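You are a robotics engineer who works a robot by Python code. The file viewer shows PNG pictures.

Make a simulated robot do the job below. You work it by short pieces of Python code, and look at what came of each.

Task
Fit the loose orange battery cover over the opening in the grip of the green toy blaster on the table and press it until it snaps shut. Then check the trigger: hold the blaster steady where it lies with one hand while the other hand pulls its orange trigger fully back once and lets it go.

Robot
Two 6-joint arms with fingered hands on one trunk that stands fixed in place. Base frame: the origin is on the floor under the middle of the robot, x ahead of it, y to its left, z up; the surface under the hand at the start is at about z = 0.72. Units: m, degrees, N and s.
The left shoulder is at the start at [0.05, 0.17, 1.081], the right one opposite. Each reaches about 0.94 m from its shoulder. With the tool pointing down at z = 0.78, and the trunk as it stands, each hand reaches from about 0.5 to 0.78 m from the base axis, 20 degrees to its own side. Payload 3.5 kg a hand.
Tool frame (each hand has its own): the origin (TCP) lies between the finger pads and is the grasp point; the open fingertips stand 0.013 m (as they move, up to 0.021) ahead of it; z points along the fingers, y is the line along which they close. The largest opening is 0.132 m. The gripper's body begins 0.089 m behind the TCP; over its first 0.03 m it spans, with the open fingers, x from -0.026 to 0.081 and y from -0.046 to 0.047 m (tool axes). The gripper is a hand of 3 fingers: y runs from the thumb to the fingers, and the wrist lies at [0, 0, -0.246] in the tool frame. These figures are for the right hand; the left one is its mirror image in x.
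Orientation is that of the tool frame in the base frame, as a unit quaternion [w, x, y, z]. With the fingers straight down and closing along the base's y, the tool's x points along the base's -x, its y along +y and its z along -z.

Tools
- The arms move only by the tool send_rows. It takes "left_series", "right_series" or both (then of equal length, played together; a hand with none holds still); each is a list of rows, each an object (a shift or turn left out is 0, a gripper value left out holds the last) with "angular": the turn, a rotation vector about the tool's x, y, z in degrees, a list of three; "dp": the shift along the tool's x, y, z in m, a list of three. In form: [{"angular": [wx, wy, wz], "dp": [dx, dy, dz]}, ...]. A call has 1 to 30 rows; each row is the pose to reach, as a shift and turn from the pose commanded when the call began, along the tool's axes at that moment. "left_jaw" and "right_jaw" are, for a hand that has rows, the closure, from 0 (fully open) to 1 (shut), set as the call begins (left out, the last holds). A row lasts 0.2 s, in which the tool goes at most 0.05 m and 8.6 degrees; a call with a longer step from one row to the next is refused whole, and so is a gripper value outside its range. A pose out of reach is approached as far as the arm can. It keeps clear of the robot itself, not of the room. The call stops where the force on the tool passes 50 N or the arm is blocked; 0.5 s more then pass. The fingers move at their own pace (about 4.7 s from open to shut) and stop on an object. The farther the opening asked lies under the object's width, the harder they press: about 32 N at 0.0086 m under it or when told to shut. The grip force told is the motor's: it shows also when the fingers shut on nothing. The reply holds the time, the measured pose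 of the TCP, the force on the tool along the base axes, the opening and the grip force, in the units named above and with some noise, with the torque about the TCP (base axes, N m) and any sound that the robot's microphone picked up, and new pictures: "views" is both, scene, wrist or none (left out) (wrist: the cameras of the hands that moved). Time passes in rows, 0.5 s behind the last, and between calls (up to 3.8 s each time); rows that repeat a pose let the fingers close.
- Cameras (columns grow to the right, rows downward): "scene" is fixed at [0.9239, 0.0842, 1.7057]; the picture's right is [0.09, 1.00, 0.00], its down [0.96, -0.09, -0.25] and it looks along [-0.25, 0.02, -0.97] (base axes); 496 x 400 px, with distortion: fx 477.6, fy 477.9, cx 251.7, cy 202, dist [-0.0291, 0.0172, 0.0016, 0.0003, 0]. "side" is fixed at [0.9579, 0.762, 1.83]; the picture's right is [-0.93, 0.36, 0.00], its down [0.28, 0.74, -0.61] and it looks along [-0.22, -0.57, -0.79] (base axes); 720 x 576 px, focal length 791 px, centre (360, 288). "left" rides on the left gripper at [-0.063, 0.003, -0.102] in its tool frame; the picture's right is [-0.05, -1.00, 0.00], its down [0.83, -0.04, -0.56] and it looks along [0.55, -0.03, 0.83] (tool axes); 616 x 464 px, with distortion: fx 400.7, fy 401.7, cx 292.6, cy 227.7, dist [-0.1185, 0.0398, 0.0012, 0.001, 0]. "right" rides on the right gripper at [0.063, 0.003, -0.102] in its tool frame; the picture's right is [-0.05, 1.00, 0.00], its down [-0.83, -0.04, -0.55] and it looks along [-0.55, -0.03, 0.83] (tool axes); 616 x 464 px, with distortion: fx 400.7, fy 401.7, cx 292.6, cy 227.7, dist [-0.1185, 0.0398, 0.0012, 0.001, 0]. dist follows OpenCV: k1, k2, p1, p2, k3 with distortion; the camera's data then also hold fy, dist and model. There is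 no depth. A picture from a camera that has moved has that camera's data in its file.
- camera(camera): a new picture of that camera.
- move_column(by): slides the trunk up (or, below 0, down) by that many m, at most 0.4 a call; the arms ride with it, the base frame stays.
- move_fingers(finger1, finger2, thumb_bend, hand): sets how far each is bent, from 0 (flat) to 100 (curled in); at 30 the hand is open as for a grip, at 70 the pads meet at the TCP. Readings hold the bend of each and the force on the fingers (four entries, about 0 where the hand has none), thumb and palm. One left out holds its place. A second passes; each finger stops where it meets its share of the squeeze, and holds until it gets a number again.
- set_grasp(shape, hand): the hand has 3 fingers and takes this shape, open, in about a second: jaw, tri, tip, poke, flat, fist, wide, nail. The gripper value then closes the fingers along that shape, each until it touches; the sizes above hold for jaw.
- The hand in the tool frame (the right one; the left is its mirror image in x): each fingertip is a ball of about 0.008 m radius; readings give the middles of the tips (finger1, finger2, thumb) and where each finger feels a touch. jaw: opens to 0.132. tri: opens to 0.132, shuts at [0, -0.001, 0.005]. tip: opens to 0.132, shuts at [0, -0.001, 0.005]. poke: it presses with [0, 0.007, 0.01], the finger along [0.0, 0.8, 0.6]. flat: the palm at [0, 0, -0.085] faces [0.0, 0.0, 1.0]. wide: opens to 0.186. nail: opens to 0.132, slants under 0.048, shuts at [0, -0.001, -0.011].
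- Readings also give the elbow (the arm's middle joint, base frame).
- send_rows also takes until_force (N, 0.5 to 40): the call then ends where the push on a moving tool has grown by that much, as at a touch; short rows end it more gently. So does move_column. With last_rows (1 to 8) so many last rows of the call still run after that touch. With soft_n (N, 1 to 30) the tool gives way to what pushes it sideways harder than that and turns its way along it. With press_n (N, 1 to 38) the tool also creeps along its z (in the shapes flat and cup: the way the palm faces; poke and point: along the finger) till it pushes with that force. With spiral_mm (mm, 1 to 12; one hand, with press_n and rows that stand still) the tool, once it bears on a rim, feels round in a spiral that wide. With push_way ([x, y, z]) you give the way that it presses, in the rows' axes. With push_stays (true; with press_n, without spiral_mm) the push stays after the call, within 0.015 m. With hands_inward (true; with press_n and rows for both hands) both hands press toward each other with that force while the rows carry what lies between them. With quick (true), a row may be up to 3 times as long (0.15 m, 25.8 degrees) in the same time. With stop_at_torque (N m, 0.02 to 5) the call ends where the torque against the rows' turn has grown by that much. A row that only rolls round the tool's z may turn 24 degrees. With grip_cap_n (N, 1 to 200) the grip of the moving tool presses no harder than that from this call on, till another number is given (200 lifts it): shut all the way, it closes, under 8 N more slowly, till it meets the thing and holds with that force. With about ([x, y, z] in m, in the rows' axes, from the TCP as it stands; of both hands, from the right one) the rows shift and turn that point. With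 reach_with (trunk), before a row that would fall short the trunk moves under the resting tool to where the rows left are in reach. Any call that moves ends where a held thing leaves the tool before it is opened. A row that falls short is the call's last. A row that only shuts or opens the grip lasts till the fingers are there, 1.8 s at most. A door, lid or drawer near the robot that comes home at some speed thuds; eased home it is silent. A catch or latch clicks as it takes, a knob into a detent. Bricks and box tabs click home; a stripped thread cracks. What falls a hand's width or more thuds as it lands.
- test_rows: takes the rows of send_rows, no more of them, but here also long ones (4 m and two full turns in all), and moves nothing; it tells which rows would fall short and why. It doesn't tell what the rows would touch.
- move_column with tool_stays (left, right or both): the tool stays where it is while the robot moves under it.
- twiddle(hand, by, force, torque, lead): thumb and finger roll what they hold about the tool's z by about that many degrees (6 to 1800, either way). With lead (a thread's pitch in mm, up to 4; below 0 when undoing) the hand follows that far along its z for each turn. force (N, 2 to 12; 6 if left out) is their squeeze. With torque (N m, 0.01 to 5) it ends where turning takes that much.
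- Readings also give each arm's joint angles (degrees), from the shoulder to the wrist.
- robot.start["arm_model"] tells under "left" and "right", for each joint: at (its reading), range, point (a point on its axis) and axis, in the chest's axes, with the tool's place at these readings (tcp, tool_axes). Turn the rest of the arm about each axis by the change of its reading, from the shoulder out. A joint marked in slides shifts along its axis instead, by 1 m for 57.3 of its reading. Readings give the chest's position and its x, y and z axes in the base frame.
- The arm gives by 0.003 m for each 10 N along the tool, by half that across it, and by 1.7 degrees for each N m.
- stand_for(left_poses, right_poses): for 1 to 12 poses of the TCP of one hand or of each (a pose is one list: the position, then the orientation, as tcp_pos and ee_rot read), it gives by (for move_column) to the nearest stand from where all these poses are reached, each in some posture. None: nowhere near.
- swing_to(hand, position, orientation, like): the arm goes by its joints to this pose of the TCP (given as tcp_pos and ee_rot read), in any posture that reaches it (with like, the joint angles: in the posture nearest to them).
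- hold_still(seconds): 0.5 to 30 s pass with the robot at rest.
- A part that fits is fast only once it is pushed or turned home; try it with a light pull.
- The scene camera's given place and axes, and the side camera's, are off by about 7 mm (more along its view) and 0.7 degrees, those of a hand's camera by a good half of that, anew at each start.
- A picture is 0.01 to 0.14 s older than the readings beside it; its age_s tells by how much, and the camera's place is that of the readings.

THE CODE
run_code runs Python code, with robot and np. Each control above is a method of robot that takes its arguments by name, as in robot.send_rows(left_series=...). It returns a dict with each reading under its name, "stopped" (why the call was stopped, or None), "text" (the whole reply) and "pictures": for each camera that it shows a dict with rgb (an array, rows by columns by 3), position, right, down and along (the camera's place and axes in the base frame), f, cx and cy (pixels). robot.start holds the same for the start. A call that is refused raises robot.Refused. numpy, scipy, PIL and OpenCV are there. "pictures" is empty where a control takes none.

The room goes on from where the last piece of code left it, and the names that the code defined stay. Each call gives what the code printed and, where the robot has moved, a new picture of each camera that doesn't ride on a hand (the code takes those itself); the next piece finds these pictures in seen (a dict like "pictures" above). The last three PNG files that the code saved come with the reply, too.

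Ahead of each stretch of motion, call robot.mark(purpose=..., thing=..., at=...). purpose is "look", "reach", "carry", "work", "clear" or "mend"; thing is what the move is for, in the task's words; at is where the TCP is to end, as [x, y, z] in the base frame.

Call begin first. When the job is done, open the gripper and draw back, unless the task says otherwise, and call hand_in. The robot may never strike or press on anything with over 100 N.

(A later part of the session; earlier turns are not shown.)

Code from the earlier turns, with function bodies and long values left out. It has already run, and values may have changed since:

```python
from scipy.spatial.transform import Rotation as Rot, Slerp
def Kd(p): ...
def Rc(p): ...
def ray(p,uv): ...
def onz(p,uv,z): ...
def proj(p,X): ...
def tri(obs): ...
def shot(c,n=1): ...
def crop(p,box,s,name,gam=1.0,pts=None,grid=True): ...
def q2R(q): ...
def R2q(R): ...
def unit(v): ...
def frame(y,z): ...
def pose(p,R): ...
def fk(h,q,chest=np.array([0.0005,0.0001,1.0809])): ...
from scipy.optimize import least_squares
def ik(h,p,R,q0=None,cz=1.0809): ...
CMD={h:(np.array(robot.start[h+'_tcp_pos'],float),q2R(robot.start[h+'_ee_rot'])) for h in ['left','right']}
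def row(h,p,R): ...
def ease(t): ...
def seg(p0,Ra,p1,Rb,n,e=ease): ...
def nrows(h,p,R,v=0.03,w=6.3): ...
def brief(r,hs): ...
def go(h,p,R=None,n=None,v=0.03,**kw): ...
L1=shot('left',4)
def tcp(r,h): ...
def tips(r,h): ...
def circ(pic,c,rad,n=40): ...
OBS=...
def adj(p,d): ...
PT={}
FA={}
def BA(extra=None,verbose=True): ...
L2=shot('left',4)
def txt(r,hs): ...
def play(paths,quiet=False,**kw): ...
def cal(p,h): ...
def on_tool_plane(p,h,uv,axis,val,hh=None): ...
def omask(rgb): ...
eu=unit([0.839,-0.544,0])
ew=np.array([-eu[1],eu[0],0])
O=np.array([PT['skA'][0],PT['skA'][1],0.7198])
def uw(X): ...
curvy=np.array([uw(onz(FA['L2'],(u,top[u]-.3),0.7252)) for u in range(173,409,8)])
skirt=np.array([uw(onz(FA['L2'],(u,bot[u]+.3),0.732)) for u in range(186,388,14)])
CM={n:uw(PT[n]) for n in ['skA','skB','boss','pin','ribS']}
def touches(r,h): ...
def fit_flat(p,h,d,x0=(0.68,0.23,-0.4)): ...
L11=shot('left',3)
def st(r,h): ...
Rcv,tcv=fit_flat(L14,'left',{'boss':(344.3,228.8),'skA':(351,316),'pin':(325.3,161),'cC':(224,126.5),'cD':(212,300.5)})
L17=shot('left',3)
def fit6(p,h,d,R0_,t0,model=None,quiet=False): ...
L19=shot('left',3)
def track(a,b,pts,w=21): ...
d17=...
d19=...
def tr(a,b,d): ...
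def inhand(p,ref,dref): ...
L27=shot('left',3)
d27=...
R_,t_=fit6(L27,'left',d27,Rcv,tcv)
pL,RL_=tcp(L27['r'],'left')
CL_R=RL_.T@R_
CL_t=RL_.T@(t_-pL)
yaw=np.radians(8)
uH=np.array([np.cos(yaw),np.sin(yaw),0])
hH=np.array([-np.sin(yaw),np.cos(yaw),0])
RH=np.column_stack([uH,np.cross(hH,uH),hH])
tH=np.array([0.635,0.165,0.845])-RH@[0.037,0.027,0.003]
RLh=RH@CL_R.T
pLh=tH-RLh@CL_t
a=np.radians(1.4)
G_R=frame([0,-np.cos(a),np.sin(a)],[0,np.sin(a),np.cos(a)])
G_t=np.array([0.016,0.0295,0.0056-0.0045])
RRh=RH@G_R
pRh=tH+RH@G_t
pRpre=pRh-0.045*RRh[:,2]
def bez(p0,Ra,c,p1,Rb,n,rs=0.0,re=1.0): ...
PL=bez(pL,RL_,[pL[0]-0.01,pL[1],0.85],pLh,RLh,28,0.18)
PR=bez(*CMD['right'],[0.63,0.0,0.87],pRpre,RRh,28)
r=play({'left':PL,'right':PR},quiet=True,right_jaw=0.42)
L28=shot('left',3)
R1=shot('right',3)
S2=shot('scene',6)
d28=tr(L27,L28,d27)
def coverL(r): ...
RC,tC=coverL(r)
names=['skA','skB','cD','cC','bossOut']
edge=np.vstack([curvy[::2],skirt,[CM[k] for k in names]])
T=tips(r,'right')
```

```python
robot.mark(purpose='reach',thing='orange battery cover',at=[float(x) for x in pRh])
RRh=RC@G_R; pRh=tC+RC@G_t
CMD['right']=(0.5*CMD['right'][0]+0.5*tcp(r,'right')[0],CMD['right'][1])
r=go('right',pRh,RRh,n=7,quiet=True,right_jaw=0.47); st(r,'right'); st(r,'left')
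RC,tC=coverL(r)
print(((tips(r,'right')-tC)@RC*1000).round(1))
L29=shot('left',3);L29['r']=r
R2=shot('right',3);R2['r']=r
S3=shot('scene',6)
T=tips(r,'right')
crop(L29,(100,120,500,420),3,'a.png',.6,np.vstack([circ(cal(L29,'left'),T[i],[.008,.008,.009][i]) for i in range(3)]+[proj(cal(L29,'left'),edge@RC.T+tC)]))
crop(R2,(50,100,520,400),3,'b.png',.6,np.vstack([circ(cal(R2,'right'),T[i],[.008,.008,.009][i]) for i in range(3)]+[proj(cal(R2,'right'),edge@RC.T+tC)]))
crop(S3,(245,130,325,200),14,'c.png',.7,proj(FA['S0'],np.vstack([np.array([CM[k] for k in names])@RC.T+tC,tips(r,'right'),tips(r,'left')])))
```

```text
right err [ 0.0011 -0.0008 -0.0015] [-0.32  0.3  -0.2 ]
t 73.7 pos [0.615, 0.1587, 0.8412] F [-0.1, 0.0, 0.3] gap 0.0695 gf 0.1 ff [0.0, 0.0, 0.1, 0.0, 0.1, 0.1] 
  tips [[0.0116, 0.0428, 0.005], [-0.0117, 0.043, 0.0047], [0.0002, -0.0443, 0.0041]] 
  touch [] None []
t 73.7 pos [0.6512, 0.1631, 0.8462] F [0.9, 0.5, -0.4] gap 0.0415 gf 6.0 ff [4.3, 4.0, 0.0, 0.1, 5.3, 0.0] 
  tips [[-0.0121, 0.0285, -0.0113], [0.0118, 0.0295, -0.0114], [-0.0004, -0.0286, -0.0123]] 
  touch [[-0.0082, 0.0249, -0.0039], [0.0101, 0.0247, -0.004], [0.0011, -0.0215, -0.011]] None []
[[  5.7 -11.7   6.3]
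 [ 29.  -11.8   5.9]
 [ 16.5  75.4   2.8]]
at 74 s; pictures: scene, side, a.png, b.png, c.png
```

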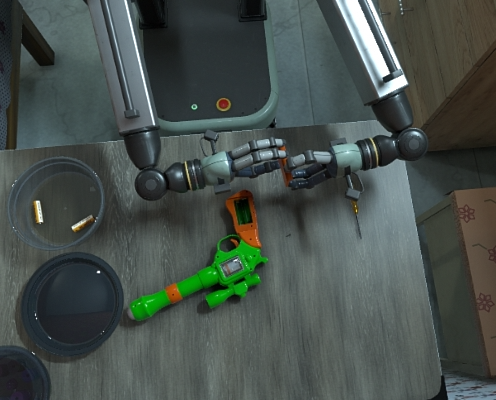

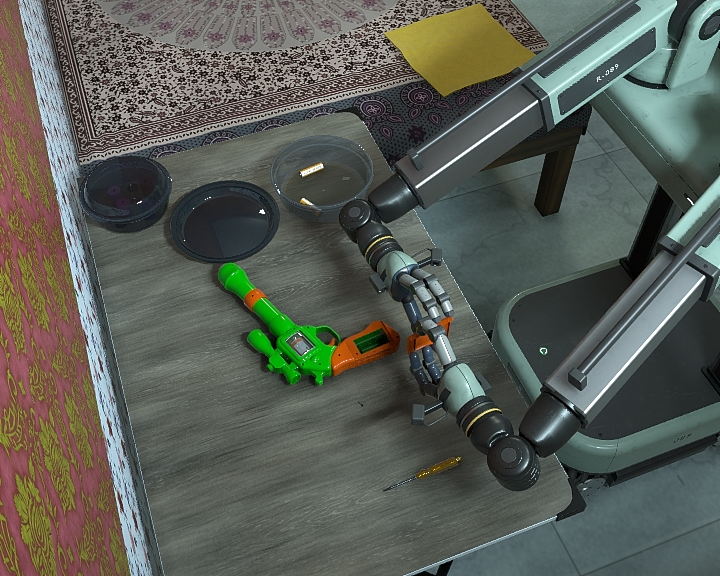

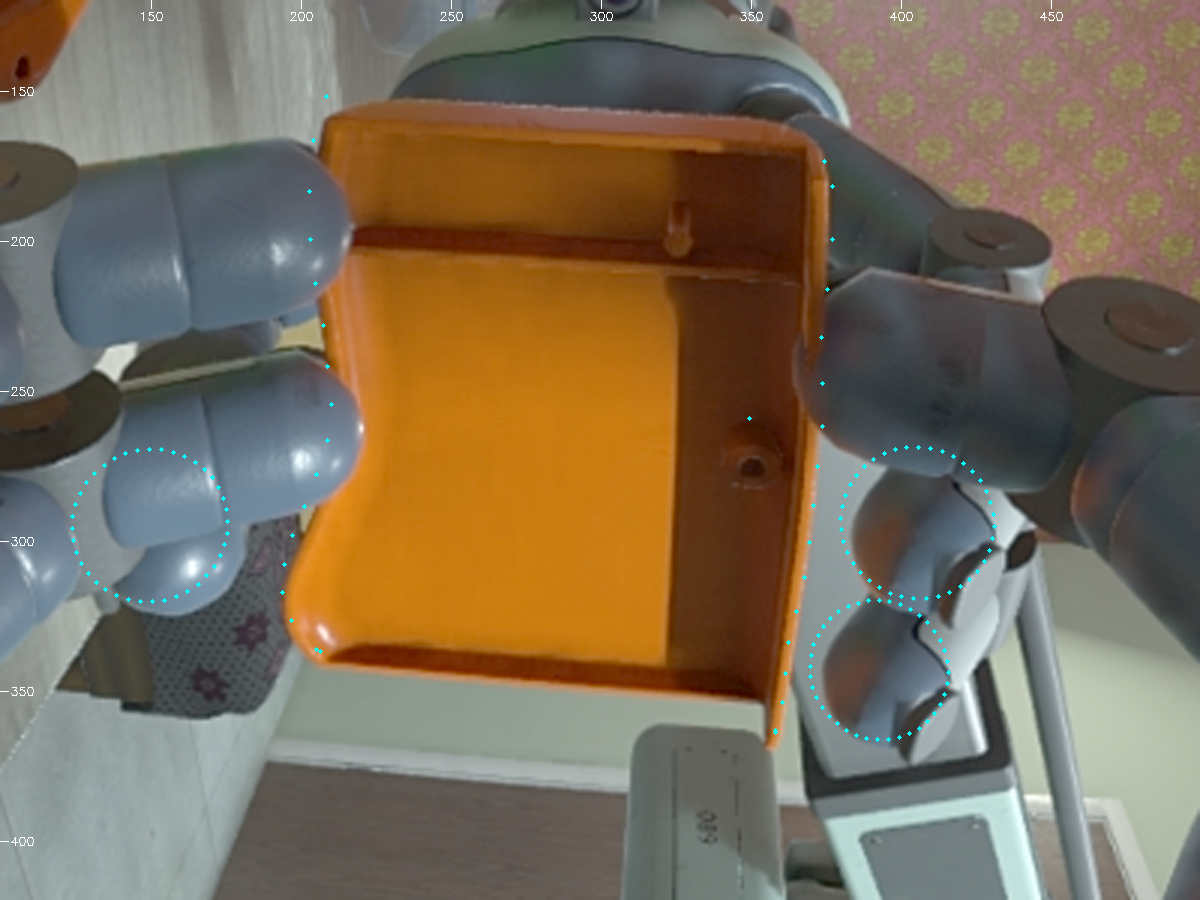

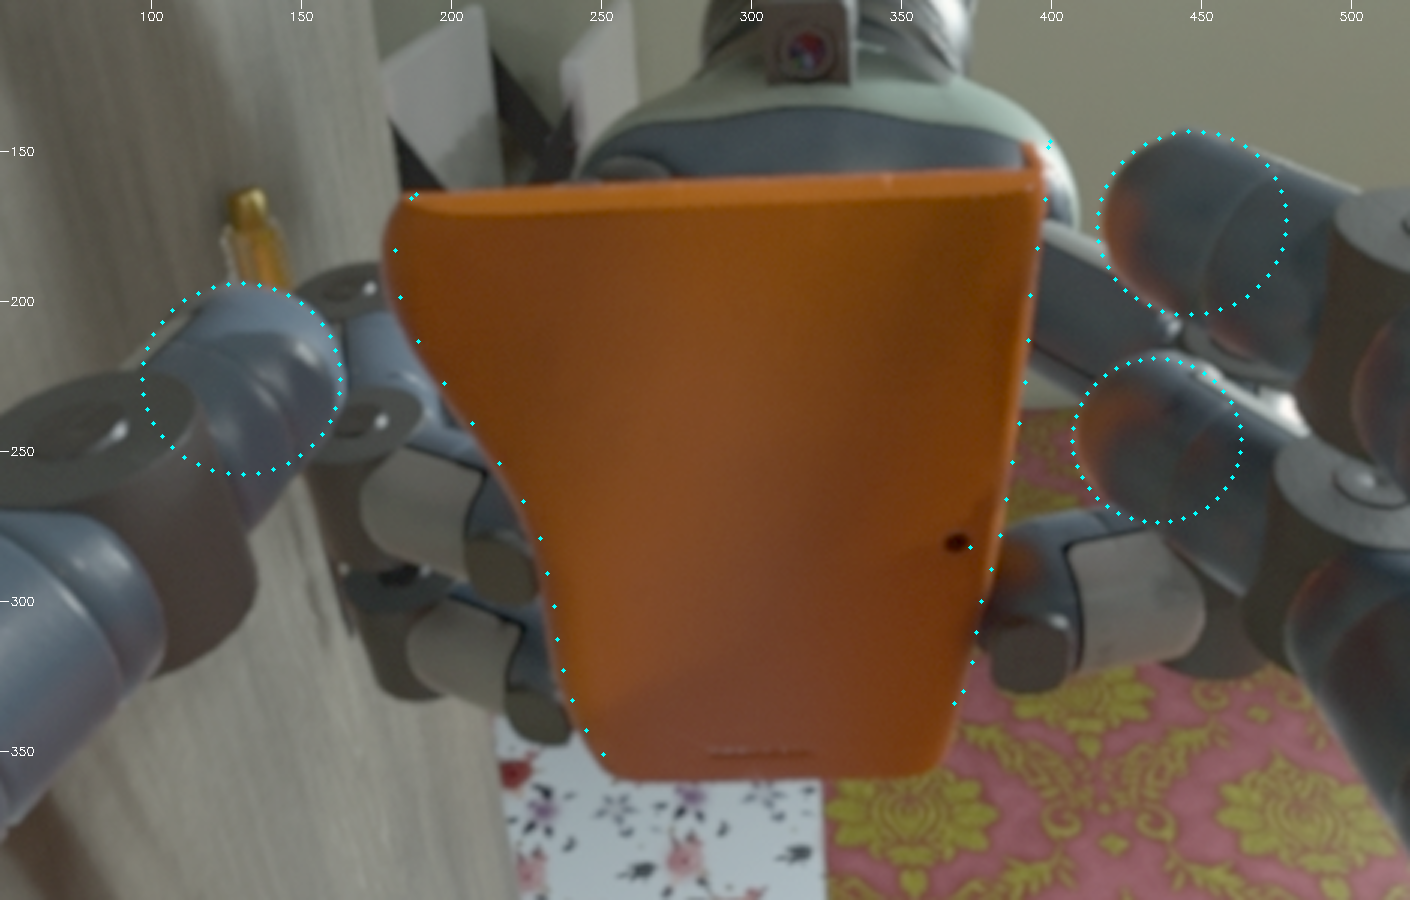

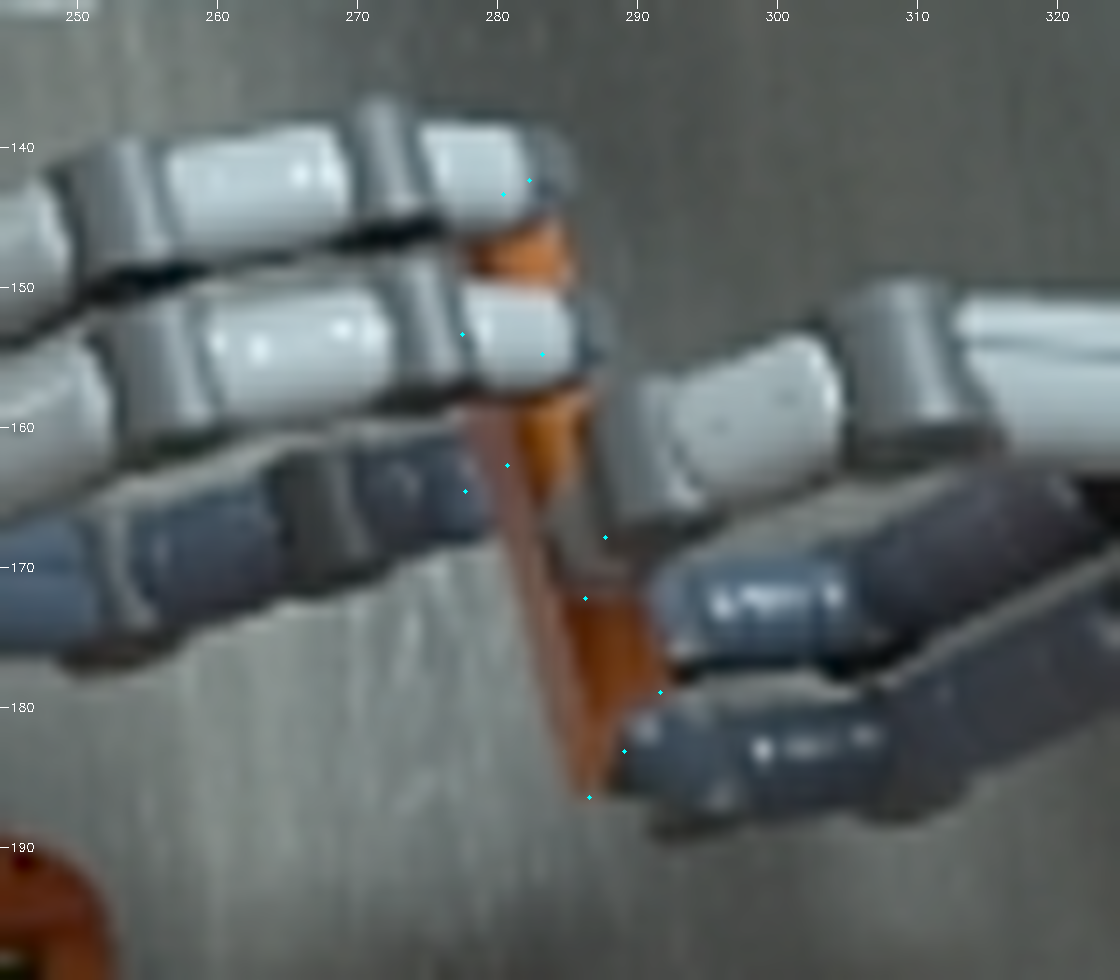

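```python
print(dict(zip(names,proj(FA['S0'],np.array([CM[k] for k in names])@RC.T+tC).round(1).tolist())))
print(proj(FA['S0'],tips(r,'right')).round(1),proj(FA['S0'],tips(r,'left')).round(1))
sk0=skirt.copy(); sk0[:,2]=0; sk0[:,1]+=0.005
cv0=curvy[::2].copy(); cv0[:,2]=0; cv0[:,1]-=0.007
r1=R1['r']
TT=np.vstack([tips(r1,'right'),tips(r1,'left')])
pts=np.vstack([circ(FA['S0'],TT[i],[.008,.008,.009][i%3],16) for i in range(6)]+[proj(FA['S0'],np.vstack([skirt,sk0,cv0])@RC.T+tC)])
crop(S2,(245,130,325,200),14,'a.png',.7,pts)
TT=tips(r,'right')
pts=np.vstack([circ(FA['S0'],TT[i],[.008,.008,.009][i%3],16) for i in range(3)]+[proj(FA['S0'],np.vstack([skirt,sk0,cv0])@RC.T+tC)])
crop(S3,(245,130,325,200),14,'b.png',.7,pts)
```

```text
{'skA': [282.3, 142.4], 'skB': [291.6, 179.0], 'cD': [277.5, 153.4], 'cC': [286.6, 186.5], 'bossOut': [280.7, 162.8]}
[[280.4 143.4]
 [283.2 154.8]
 [277.8 164.6]] [[289.1 183.2]
 [286.3 172.2]
 [287.8 167.9]]
at 74 s; pictures: a.png, b.png
```

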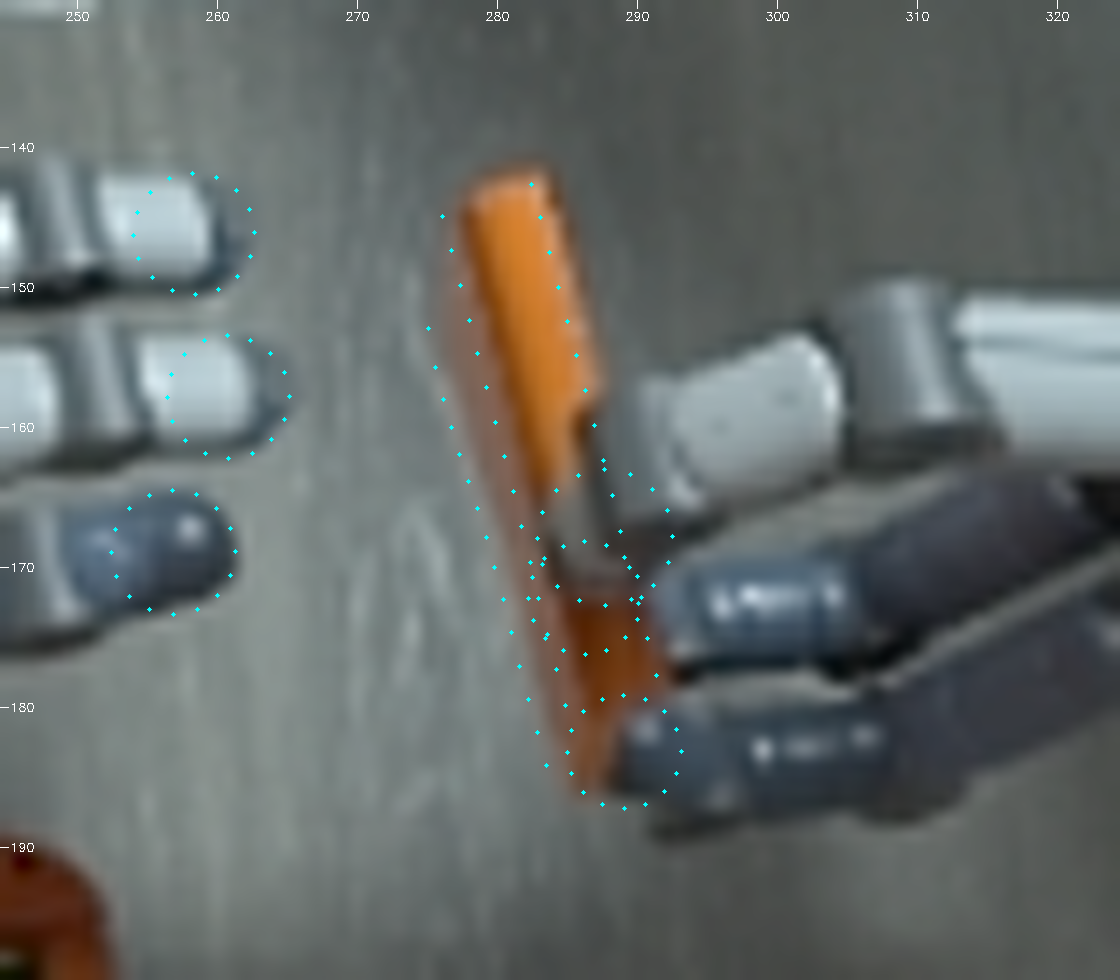

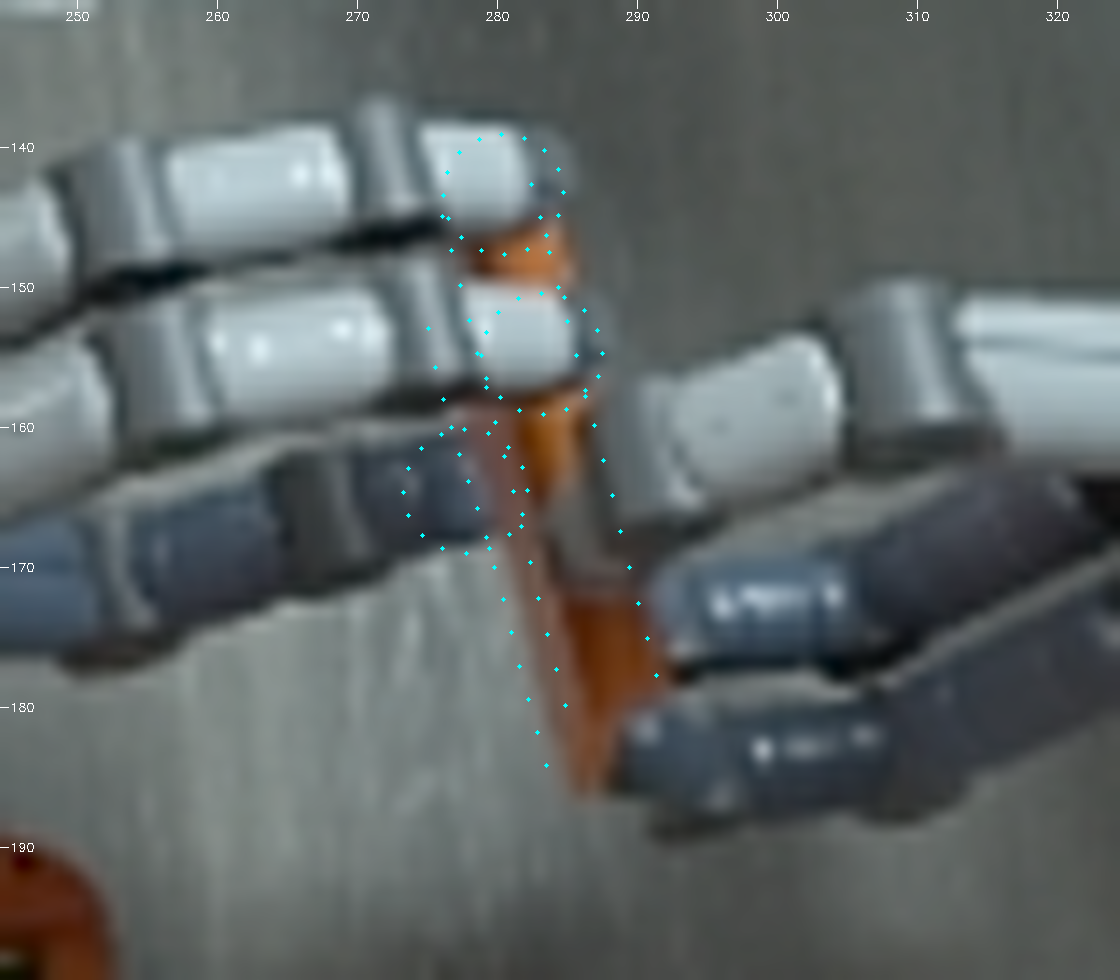

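```python
CMD['right']=tcp(r,'right')
pt=CMD['right'][0]+RC@[0,-0.0006,0.0025]
r=play({'right':[(pt,CMD['right'][1])]*7},quiet=True,right_jaw=0.63,grip_cap_n=2); st(r,'right'); st(r,'left')
RC,tC=coverL(r)
print(((tips(r,'right')-tC)@RC*1000).round(1))
L30=shot('left',3);L30['r']=r
R3=shot('right',3);R3['r']=r
S4=shot('scene',6)
T=tips(r,'right')
crop(L30,(100,120,500,420),3,'a.png',.6,np.vstack([circ(cal(L30,'left'),T[i],[.008,.008,.009][i]) for i in range(3)]+[proj(cal(L30,'left'),edge@RC.T+tC)]))
crop(R3,(50,100,520,400),3,'b.png',.6,np.vstack([circ(cal(R3,'right'),T[i],[.008,.008,.009][i]) for i in range(3)]+[proj(cal(R3,'right'),edge@RC.T+tC)]))
pts=np.vstack([circ(FA['S0'],T[i],[.008,.008,.009][i%3],16) for i in range(3)]+[proj(FA['S0'],np.vstack([skirt,sk0,cv0])@RC.T+tC)])
crop(S4,(245,130,325,200),14,'c.png',.7,pts)
```

```text
right err [-0.0015 -0.0007 -0.0002] [0. 0. 0.]
t 75.1 pos [0.6131, 0.1605, 0.8416] F [0.26, 0.05, 0.24] gap 0.0551 gf 1.6 ff [0.9, 0.7, 0.0, 0.0, 1.7, 0.0] 
  tips [[0.0126, 0.0357, 0.0049], [-0.0124, 0.0355, 0.0048], [0.0, -0.0375, 0.0058]] 
  touch [[0.0126, 0.0288, 0.0054], [-0.0119, 0.0279, 0.0054], [0.0015, -0.0294, 0.0047]] None []
t 75.1 pos [0.6512, 0.1631, 0.8463] F [-0.21, -0.14, 0.16] gap 0.0415 gf 5.6 ff [4.1, 3.9, 0.0, 0.1, 5.7, 0.1] 
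  tips [[-0.0121, 0.0285, -0.0113], [0.0118, 0.0295, -0.0114], [-0.0004, -0.0286, -0.0123]] 
  touch [[-0.0077, 0.0251, -0.0034], [0.0094, 0.0249, -0.0036], [0.0009, -0.0218, -0.011]] None []
[[ 2.9 -4.8  8. ]
 [27.9 -4.5  7.8]
 [15.3 68.4  6.8]]
at 75 s; pictures: scene, side, a.png, b.png, c.png
```

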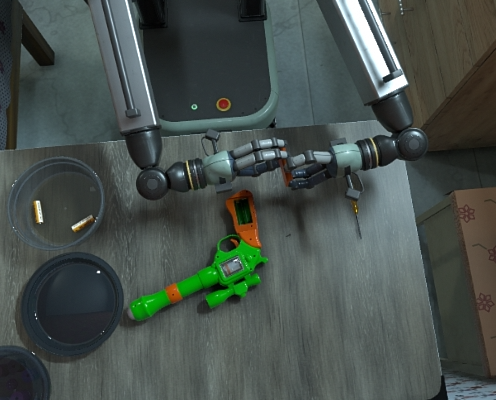

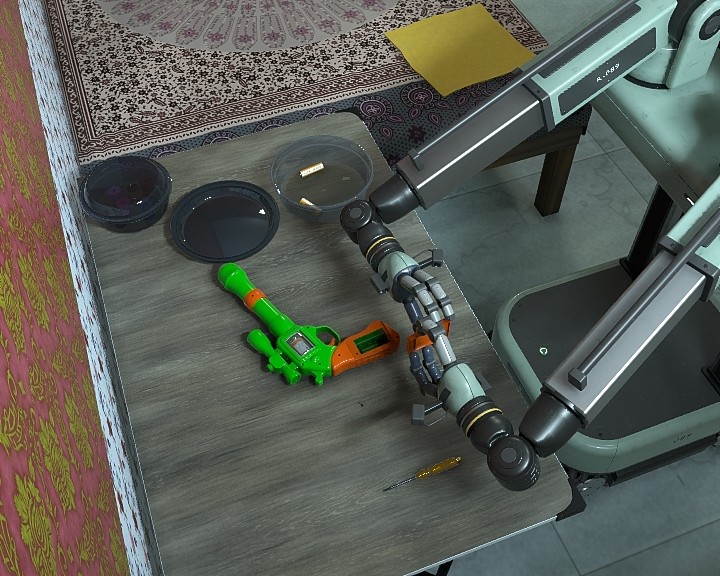

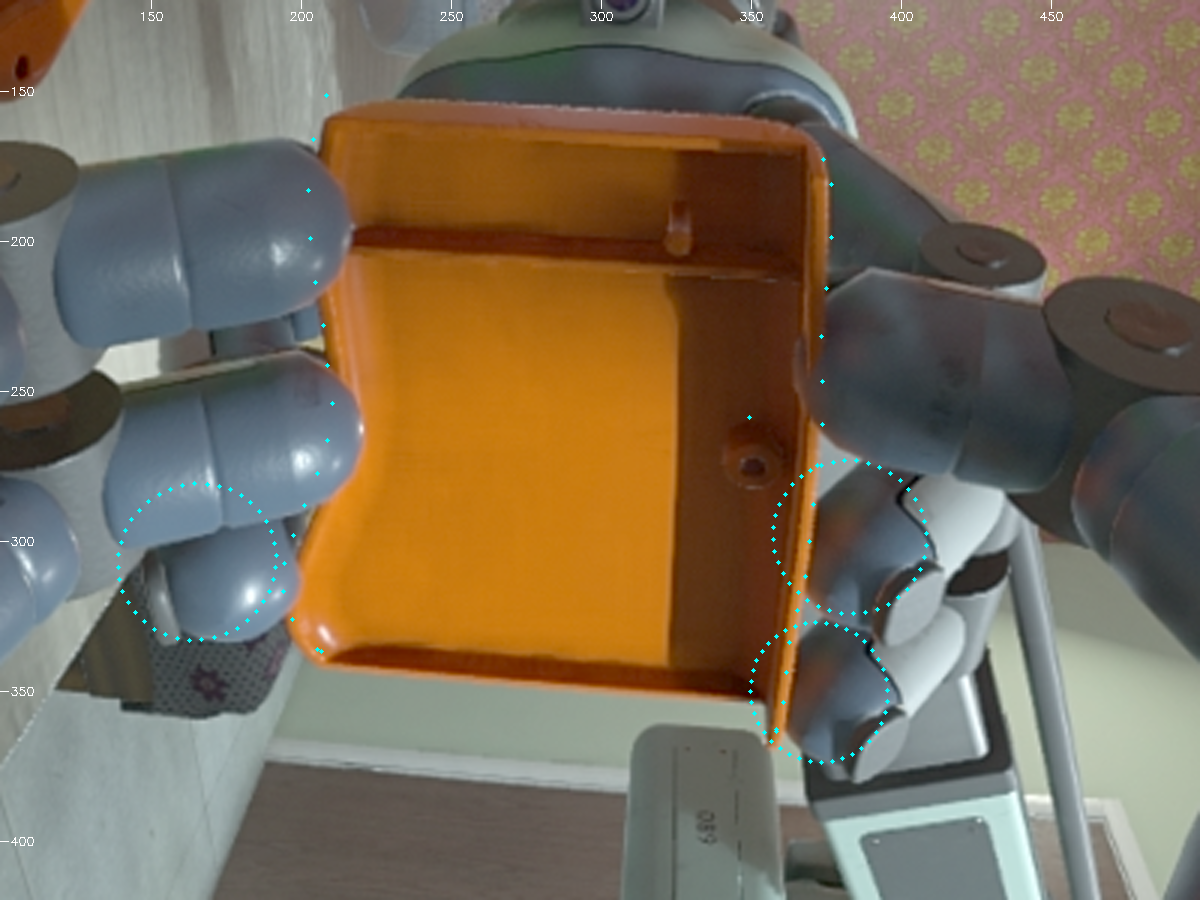

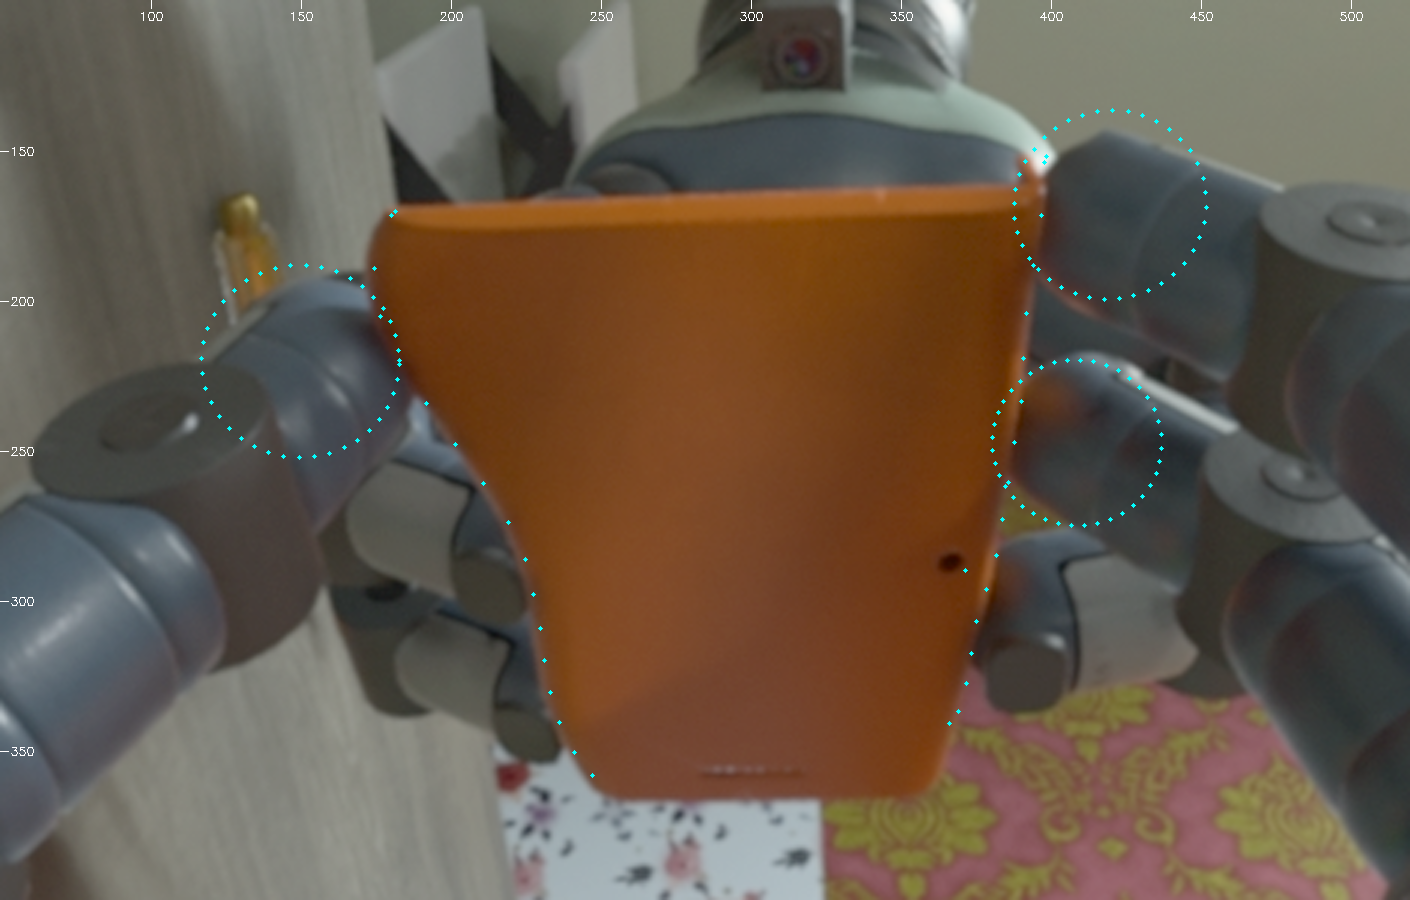

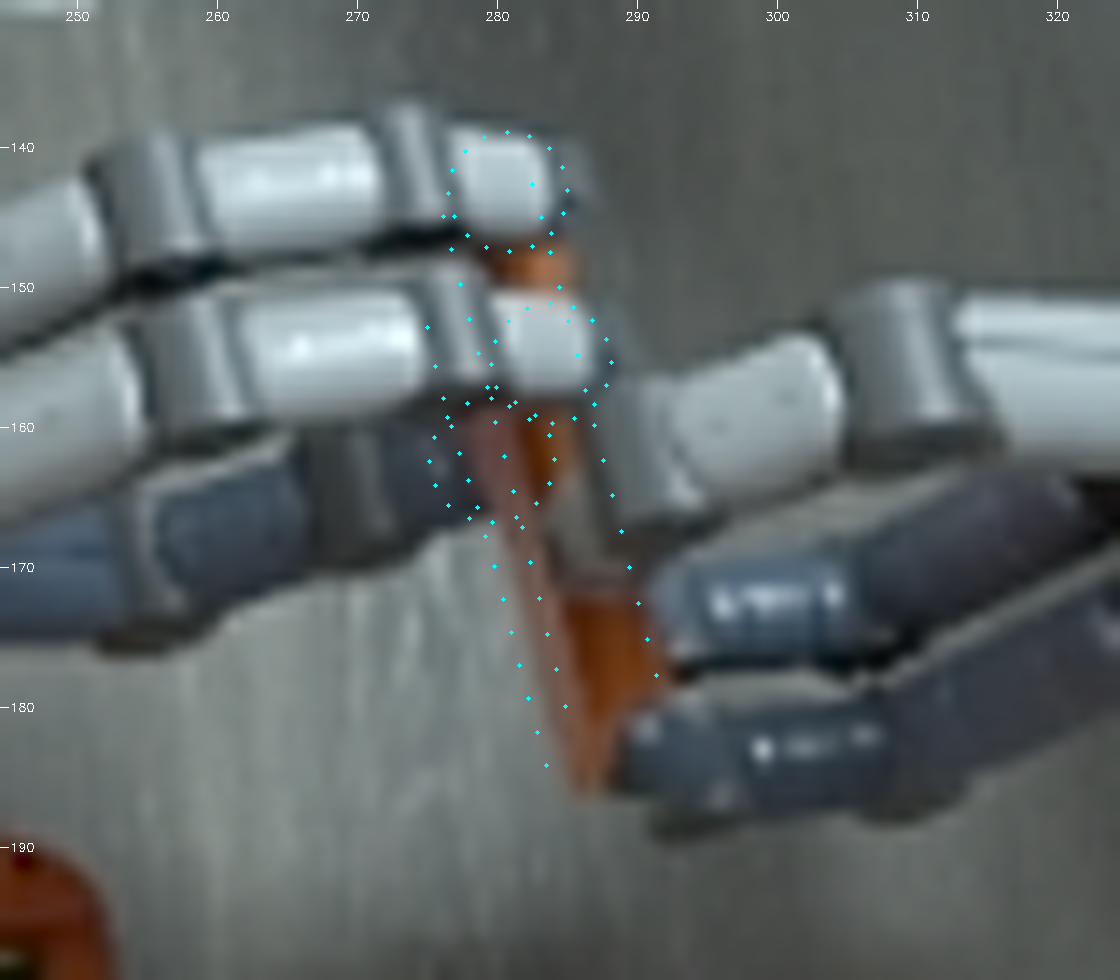

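```python
r=play({'right':[CMD['right']]*2},quiet=True,right_jaw=0.66,grip_cap_n=3); st(r,'right')
CMD['left']=tcp(r,'left')
pl,Rl=CMD['left']
robot.mark(purpose='clear',thing='orange battery cover',at=[float(x) for x in pl-0.045*Rl[:,2]])
r=play({'left':[(pl-d*Rl[:,2],Rl) for d in [0,0,0,0,0.003,0.009,0.018,0.03,0.04,0.045]]},quiet=True,left_jaw=0.605); st(r,'left'); st(r,'right')
L31=shot('left',4);L31['r']=r
R4=shot('right',4);R4['r']=r
crop(L31,(0,0,616,464),2,'a.png',.7)
crop(R4,(0,0,616,464),2,'b.png',.7)
```

```text
right err [-0.0015 -0.0007 -0.0002] [0. 0. 0.]
t 75.7 pos [0.6131, 0.1605, 0.8416] F [0.24, 0.11, -0.19] gap 0.0545 gf 3.0 ff [1.4, 1.3, 0.0, 0.1, 3.0, 0.1] 
  tips [[0.0126, 0.0357, 0.0049], [-0.0124, 0.0355, 0.0048], [-0.0012, -0.0351, 0.0044]] 
  touch [[0.0121, 0.0289, 0.0053], [-0.0112, 0.0282, 0.0055], [0.0018, -0.0289, 0.0045]] None []
left err [ 0.0004  0.0021 -0.0002] [ 0.08 -0.07 -0.09]
t 78.8 pos [0.6455, 0.2095, 0.8498] F [0.5, 0.5, 0.3] gap 0.0513 gf 0.1 ff [0.0, 0.1, 0.1, 0.0, 0.1, 0.0] 
  tips [[-0.0123, 0.0342, -0.0086], [0.0117, 0.033, -0.0079], [0.0006, -0.0349, -0.0097]] 
  touch [] None []
t 78.8 pos [0.6131, 0.1605, 0.8417] F [-0.1, -0.1, 0.0] gap 0.0545 gf 2.9 ff [1.5, 1.4, 0.0, 0.1, 2.6, 0.0] 
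  tips [[0.0126, 0.0357, 0.0049], [-0.0115, 0.0347, 0.0066], [-0.0012, -0.0351, 0.0044]] 
  touch [[0.0119, 0.0292, 0.0051], [-0.0106, 0.0277, 0.0061], [0.0026, -0.0293, 0.0048]] None []
at 79 s; pictures: scene, side, a.png, b.png
```

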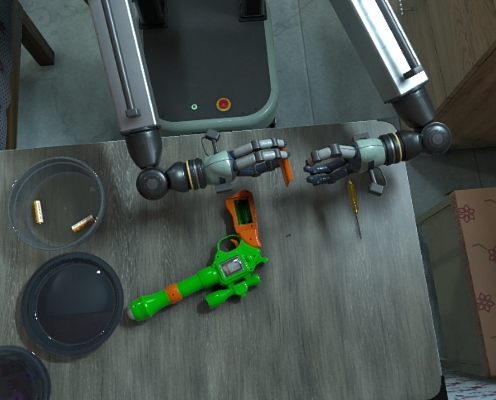

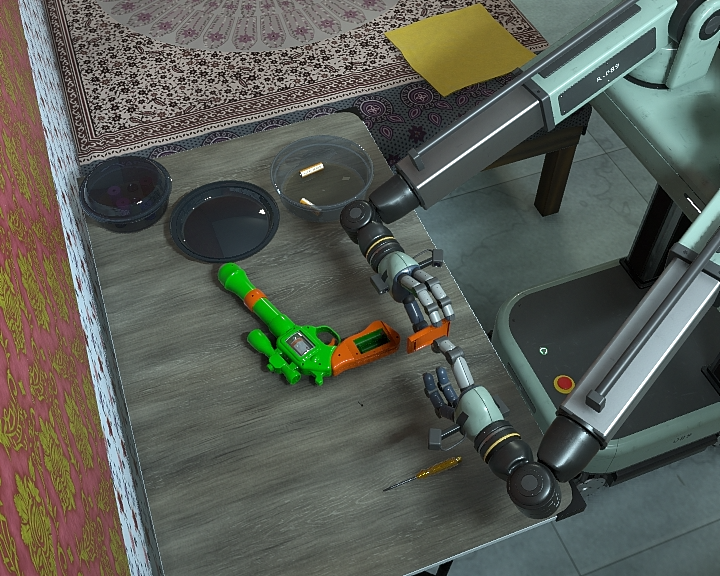

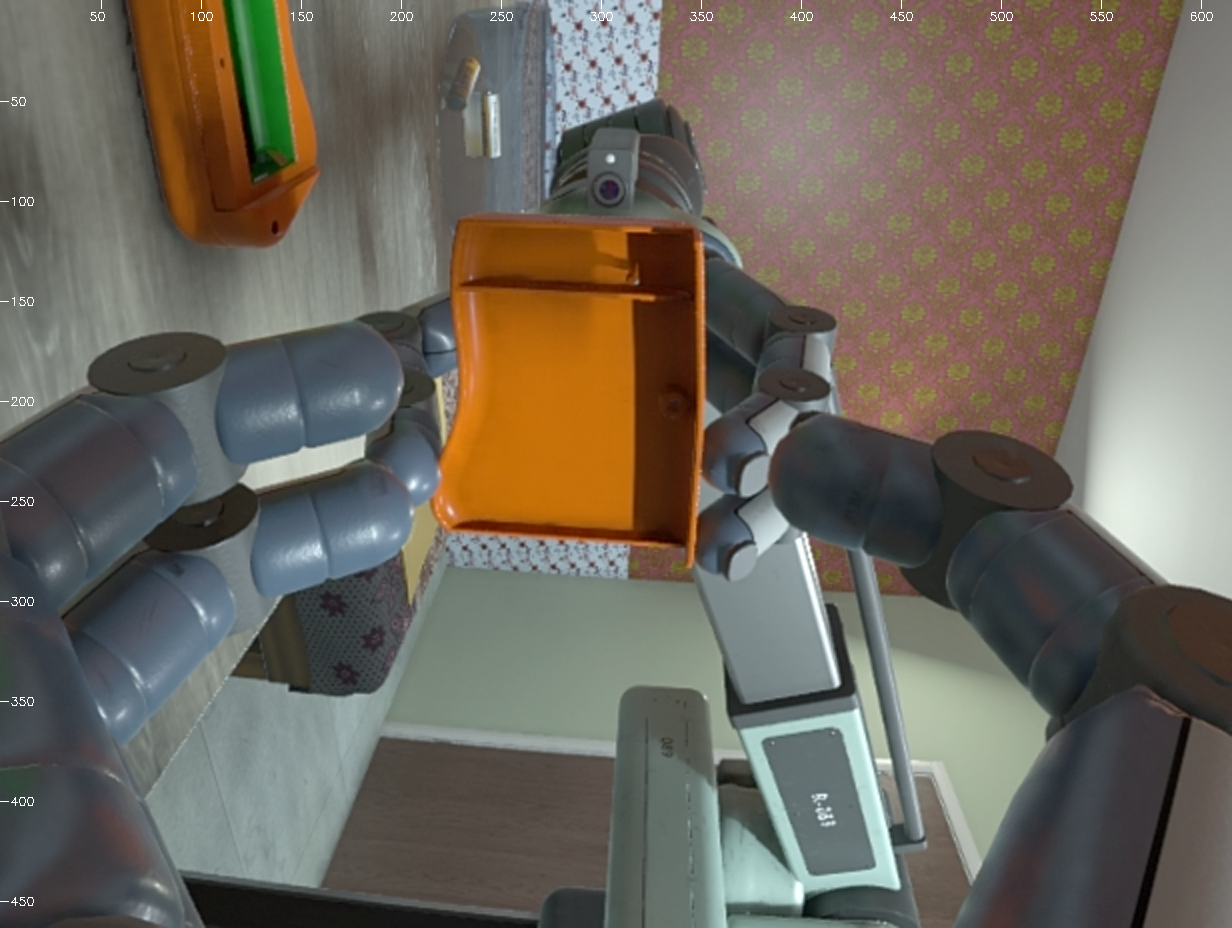

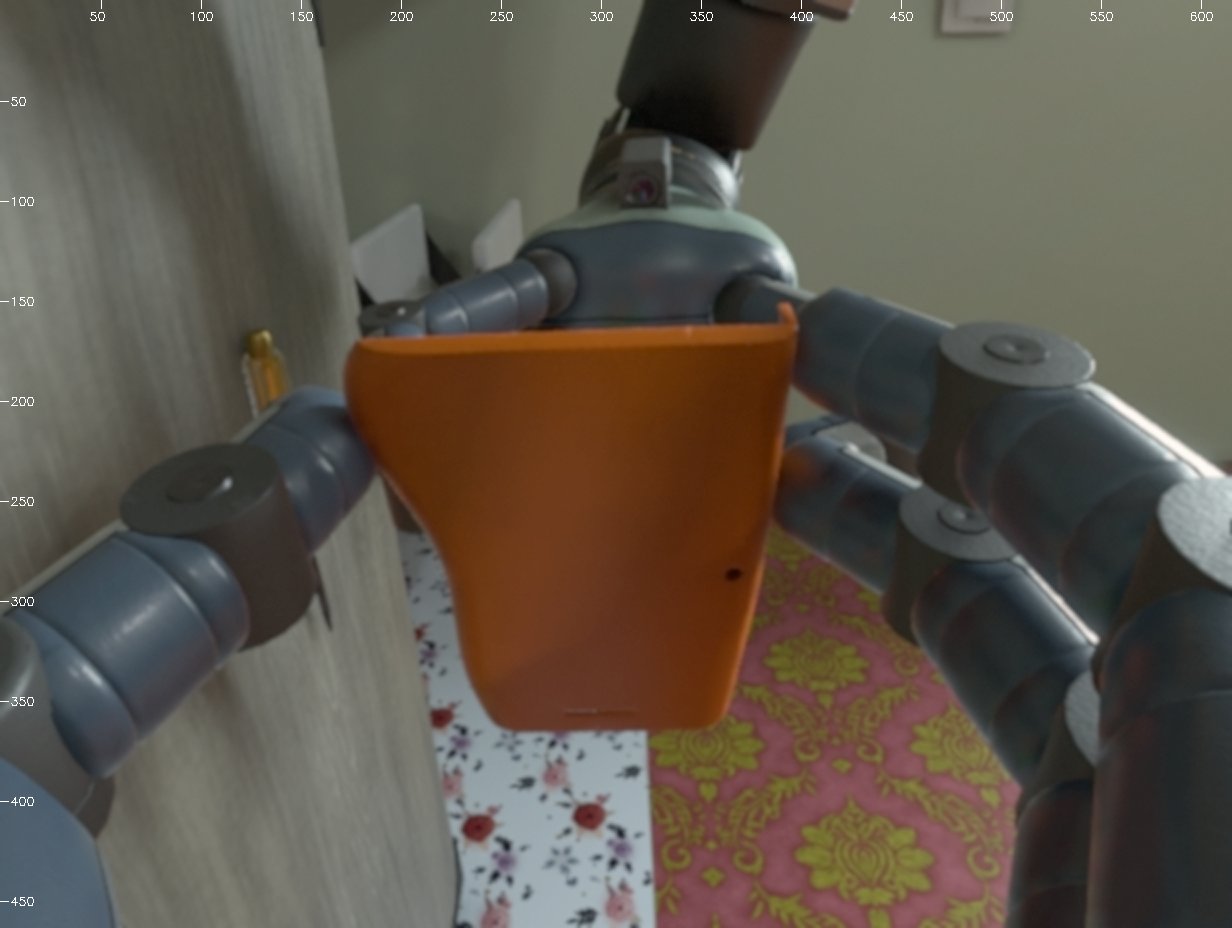

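```python
crop(L31,(205,95,385,295),5,'a.png',.55)
crop(R4,(160,140,410,375),4,'b.png',.55)
```

```text
at 79 s; pictures: a.png, b.png
```

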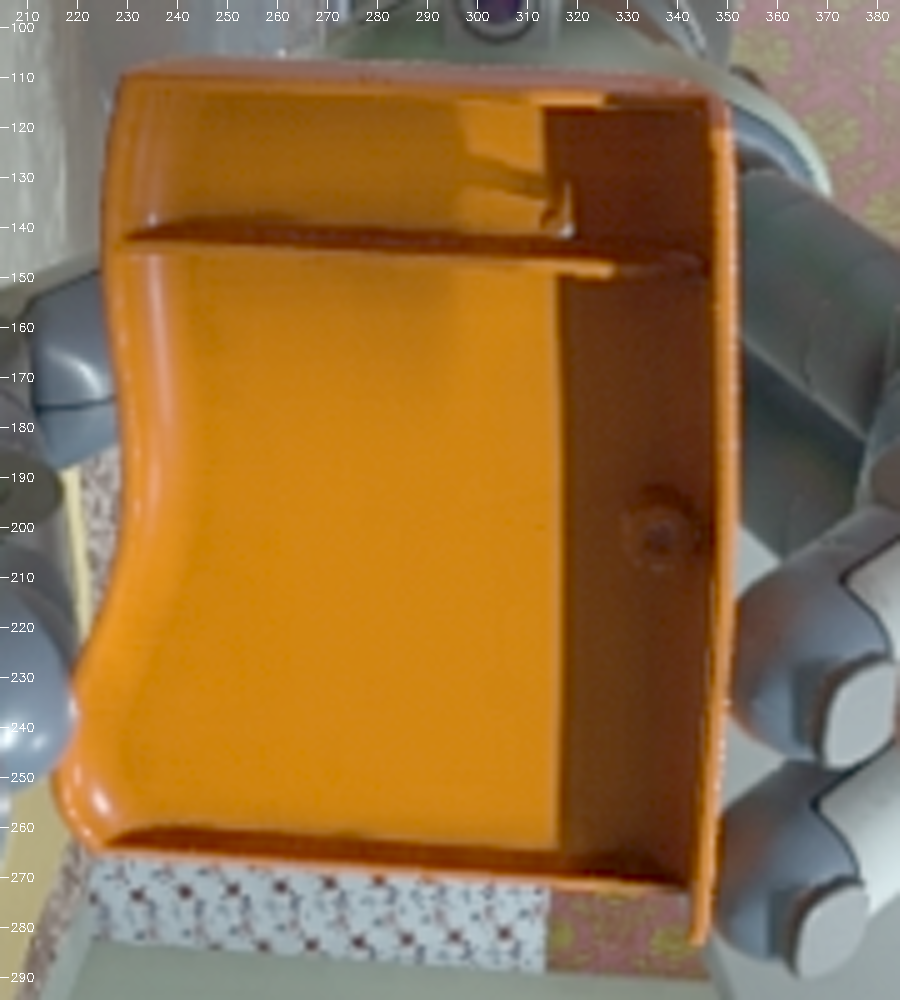

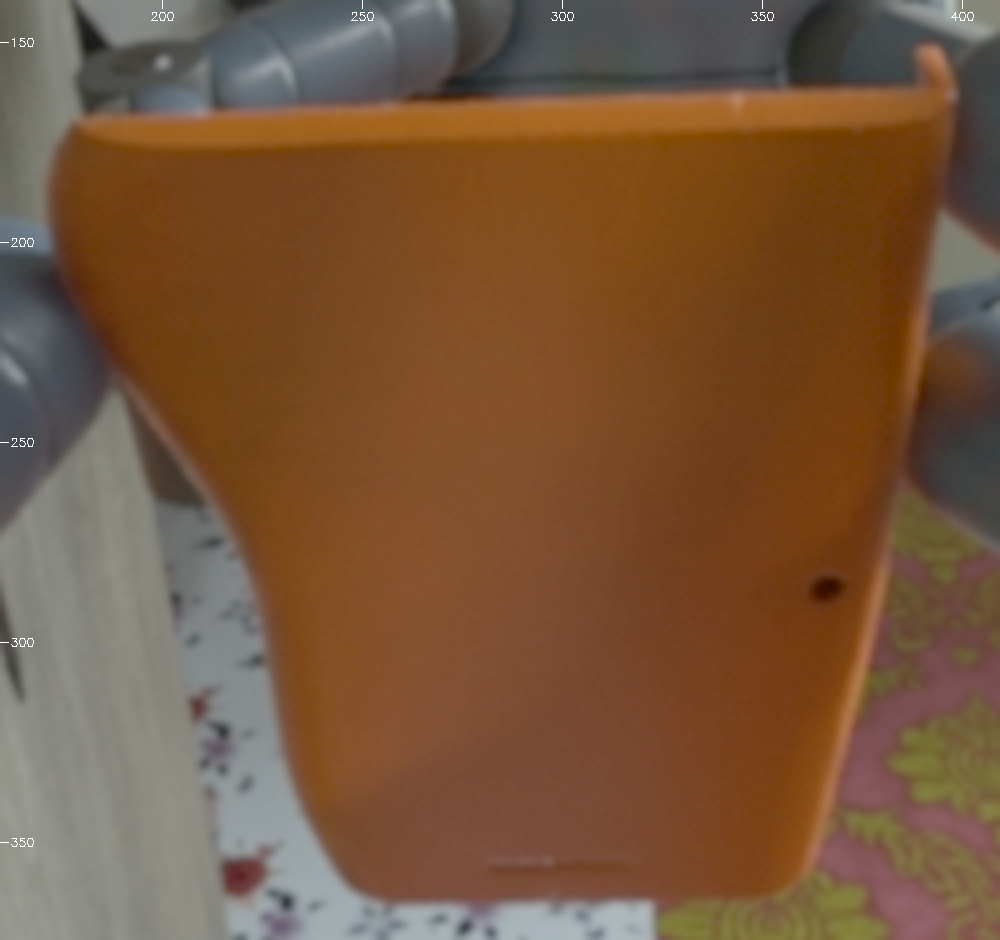

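```python
keys=['skA','skB','cC','cD','boss','pin']
d31={'boss':(336.7,202.3),'pin':(315.8,139),'skA':(346.5,283.5),'skB':(351.5,121.5),'cD':(223.5,265.3),'cC':(228.5,110.5)}
VW=[(L1,{k:OBS['L1'][k] for k in keys}),(L2,{k:OBS['L2'][k] for k in keys}),(L11,{'cC':(195,216.5),'boss':(293.5,116),'skA':(410,111.5),'skB':(181.5,113),'cD':(377,239.5)}),
    (L17,{k:d17[k] for k in keys}),(L19,{k:d19[k] for k in keys}),(L27,{k:d27[k] for k in keys})]
R00=np.column_stack([eu,ew,[0,0,1]])
init=[fit6(p,'left',d,R00 if i<2 else Rcv,O if i<2 else tcv,quiet=True) for i,(p,d) in enumerate(VW)]
def fm(x):
    M={k:x[3*i:3*i+3] for i,k in enumerate(keys)}; out=[]
    for j,(p,d) in enumerate(VW):
        y=x[18+6*j:24+6*j]; R=Rot.from_rotvec(y[3:]).as_matrix()@init[j][0]; t=init[j][1]+y[:3]
        out.append(((proj(cal(p,'left'),np.array([M[k] for k in d])@R.T+t)-np.array(list(d.values())))/.6).ravel())
    c=[M['skA'][0],M['skA'][1],M['cD'][0],M['skB'][0]-.0735,M['cC'][0]-.0735,M['cC'][2]-.0054,M['cD'][2]-.0054,M['boss'][2]-.0054,M['skA'][2]-M['skB'][2]]
    return np.r_[np.concatenate(out),np.array(c)/.0001]
s=least_squares(fm,np.r_[np.concatenate([CM[k] for k in keys]),np.zeros(6*len(VW))],x_scale=.001)
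print(s.cost)
for i,k in enumerate(keys): CM[k]=s.x[3*i:3*i+3]; print(k,(CM[k]*1000).round(1))
CM['bossOut']=np.array([CM['boss'][0],CM['boss'][1],0.0002])
RC0,tC0=coverL(L30['r'])
Ra,ta=fit6(L31,'left',d31,RC0,tC0)
pR,RR=tcp(r,'right')
print('by left cam',np.degrees(Rot.from_matrix(RR.T@Ra@np.diag([-1,-1,1])).as_rotvec()),RR.T@(ta-pR))
print('before release',np.degrees(Rot.from_matrix(RR.T@RC0@np.diag([-1,-1,1])).as_rotvec()),RR.T@(tC0-pR))
CM['inA']=np.array([0,0.0014,0.0054])
dR={'bossOut':(366,286.3),'skA':(394,150.5),'cD':(179,168.5),'inA':(390.5,161.5)}
print({k:(proj(cal(R4,'right'),ta+Ra@CM[k])[0]-dR[k]).round(1) for k in dR})
# seat pose
def seatT(x): 
    u=np.array([np.cos(x[2]),np.sin(x[2]),0]); return np.column_stack([u,[u[1],-u[0],0],[0,0,-1]]),np.array([x[0],x[1],0.745+0.0054])
def fs(x):
    R,t=seatT(x); return np.concatenate([w*(t+R@CM[a]-PT[b])[:2] for a,b,w in [('boss','hole_s',1),('pin','hole_mid',1),('skA','ledgeA',.5),('skB','ledgeB',.5)]])
s=least_squares(fs,[0.66,0.106,0.11]);print(s.fun*1000,np.degrees(s.x[2])); RS,tS=seatT(s.x);print(tS)
```

```text
7.023269571650074
skA [-0.   0.  12.1]
skB [73.5  4.3 12. ]
cC [73.5 47.9  5.4]
cD [ 0.  56.1  5.4]
boss [37.1  6.5  5.4]
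pin [64.4 16.   8.4]
res [ 0.5  0.1  0.2  1.2 -0.5 -0.3 -0.2 -0.8  0.2  0.2 -0.1 -0.4]
by left cam [-1.5512  1.2281  0.4479] [ 0.0162  0.0313 -0.0026]
before release [-1.6062  0.207  -0.1801] [ 0.0155  0.0306 -0.003 ]
{'bossOut': array([ 6.9, -0.8]), 'skA': array([ 7.2, -2.4]), 'cD': array([ 3.3, -2.9]), 'inA': array([10.5, -2.3])}
[ 0.1006 -0.0773  0.021  -0.019   0.1043  0.1108 -0.3475  0.0818] 6.788198093966344
[0.6594 0.1061 0.7504]
at 79 s; pictures: none, as the robot has not moved
```

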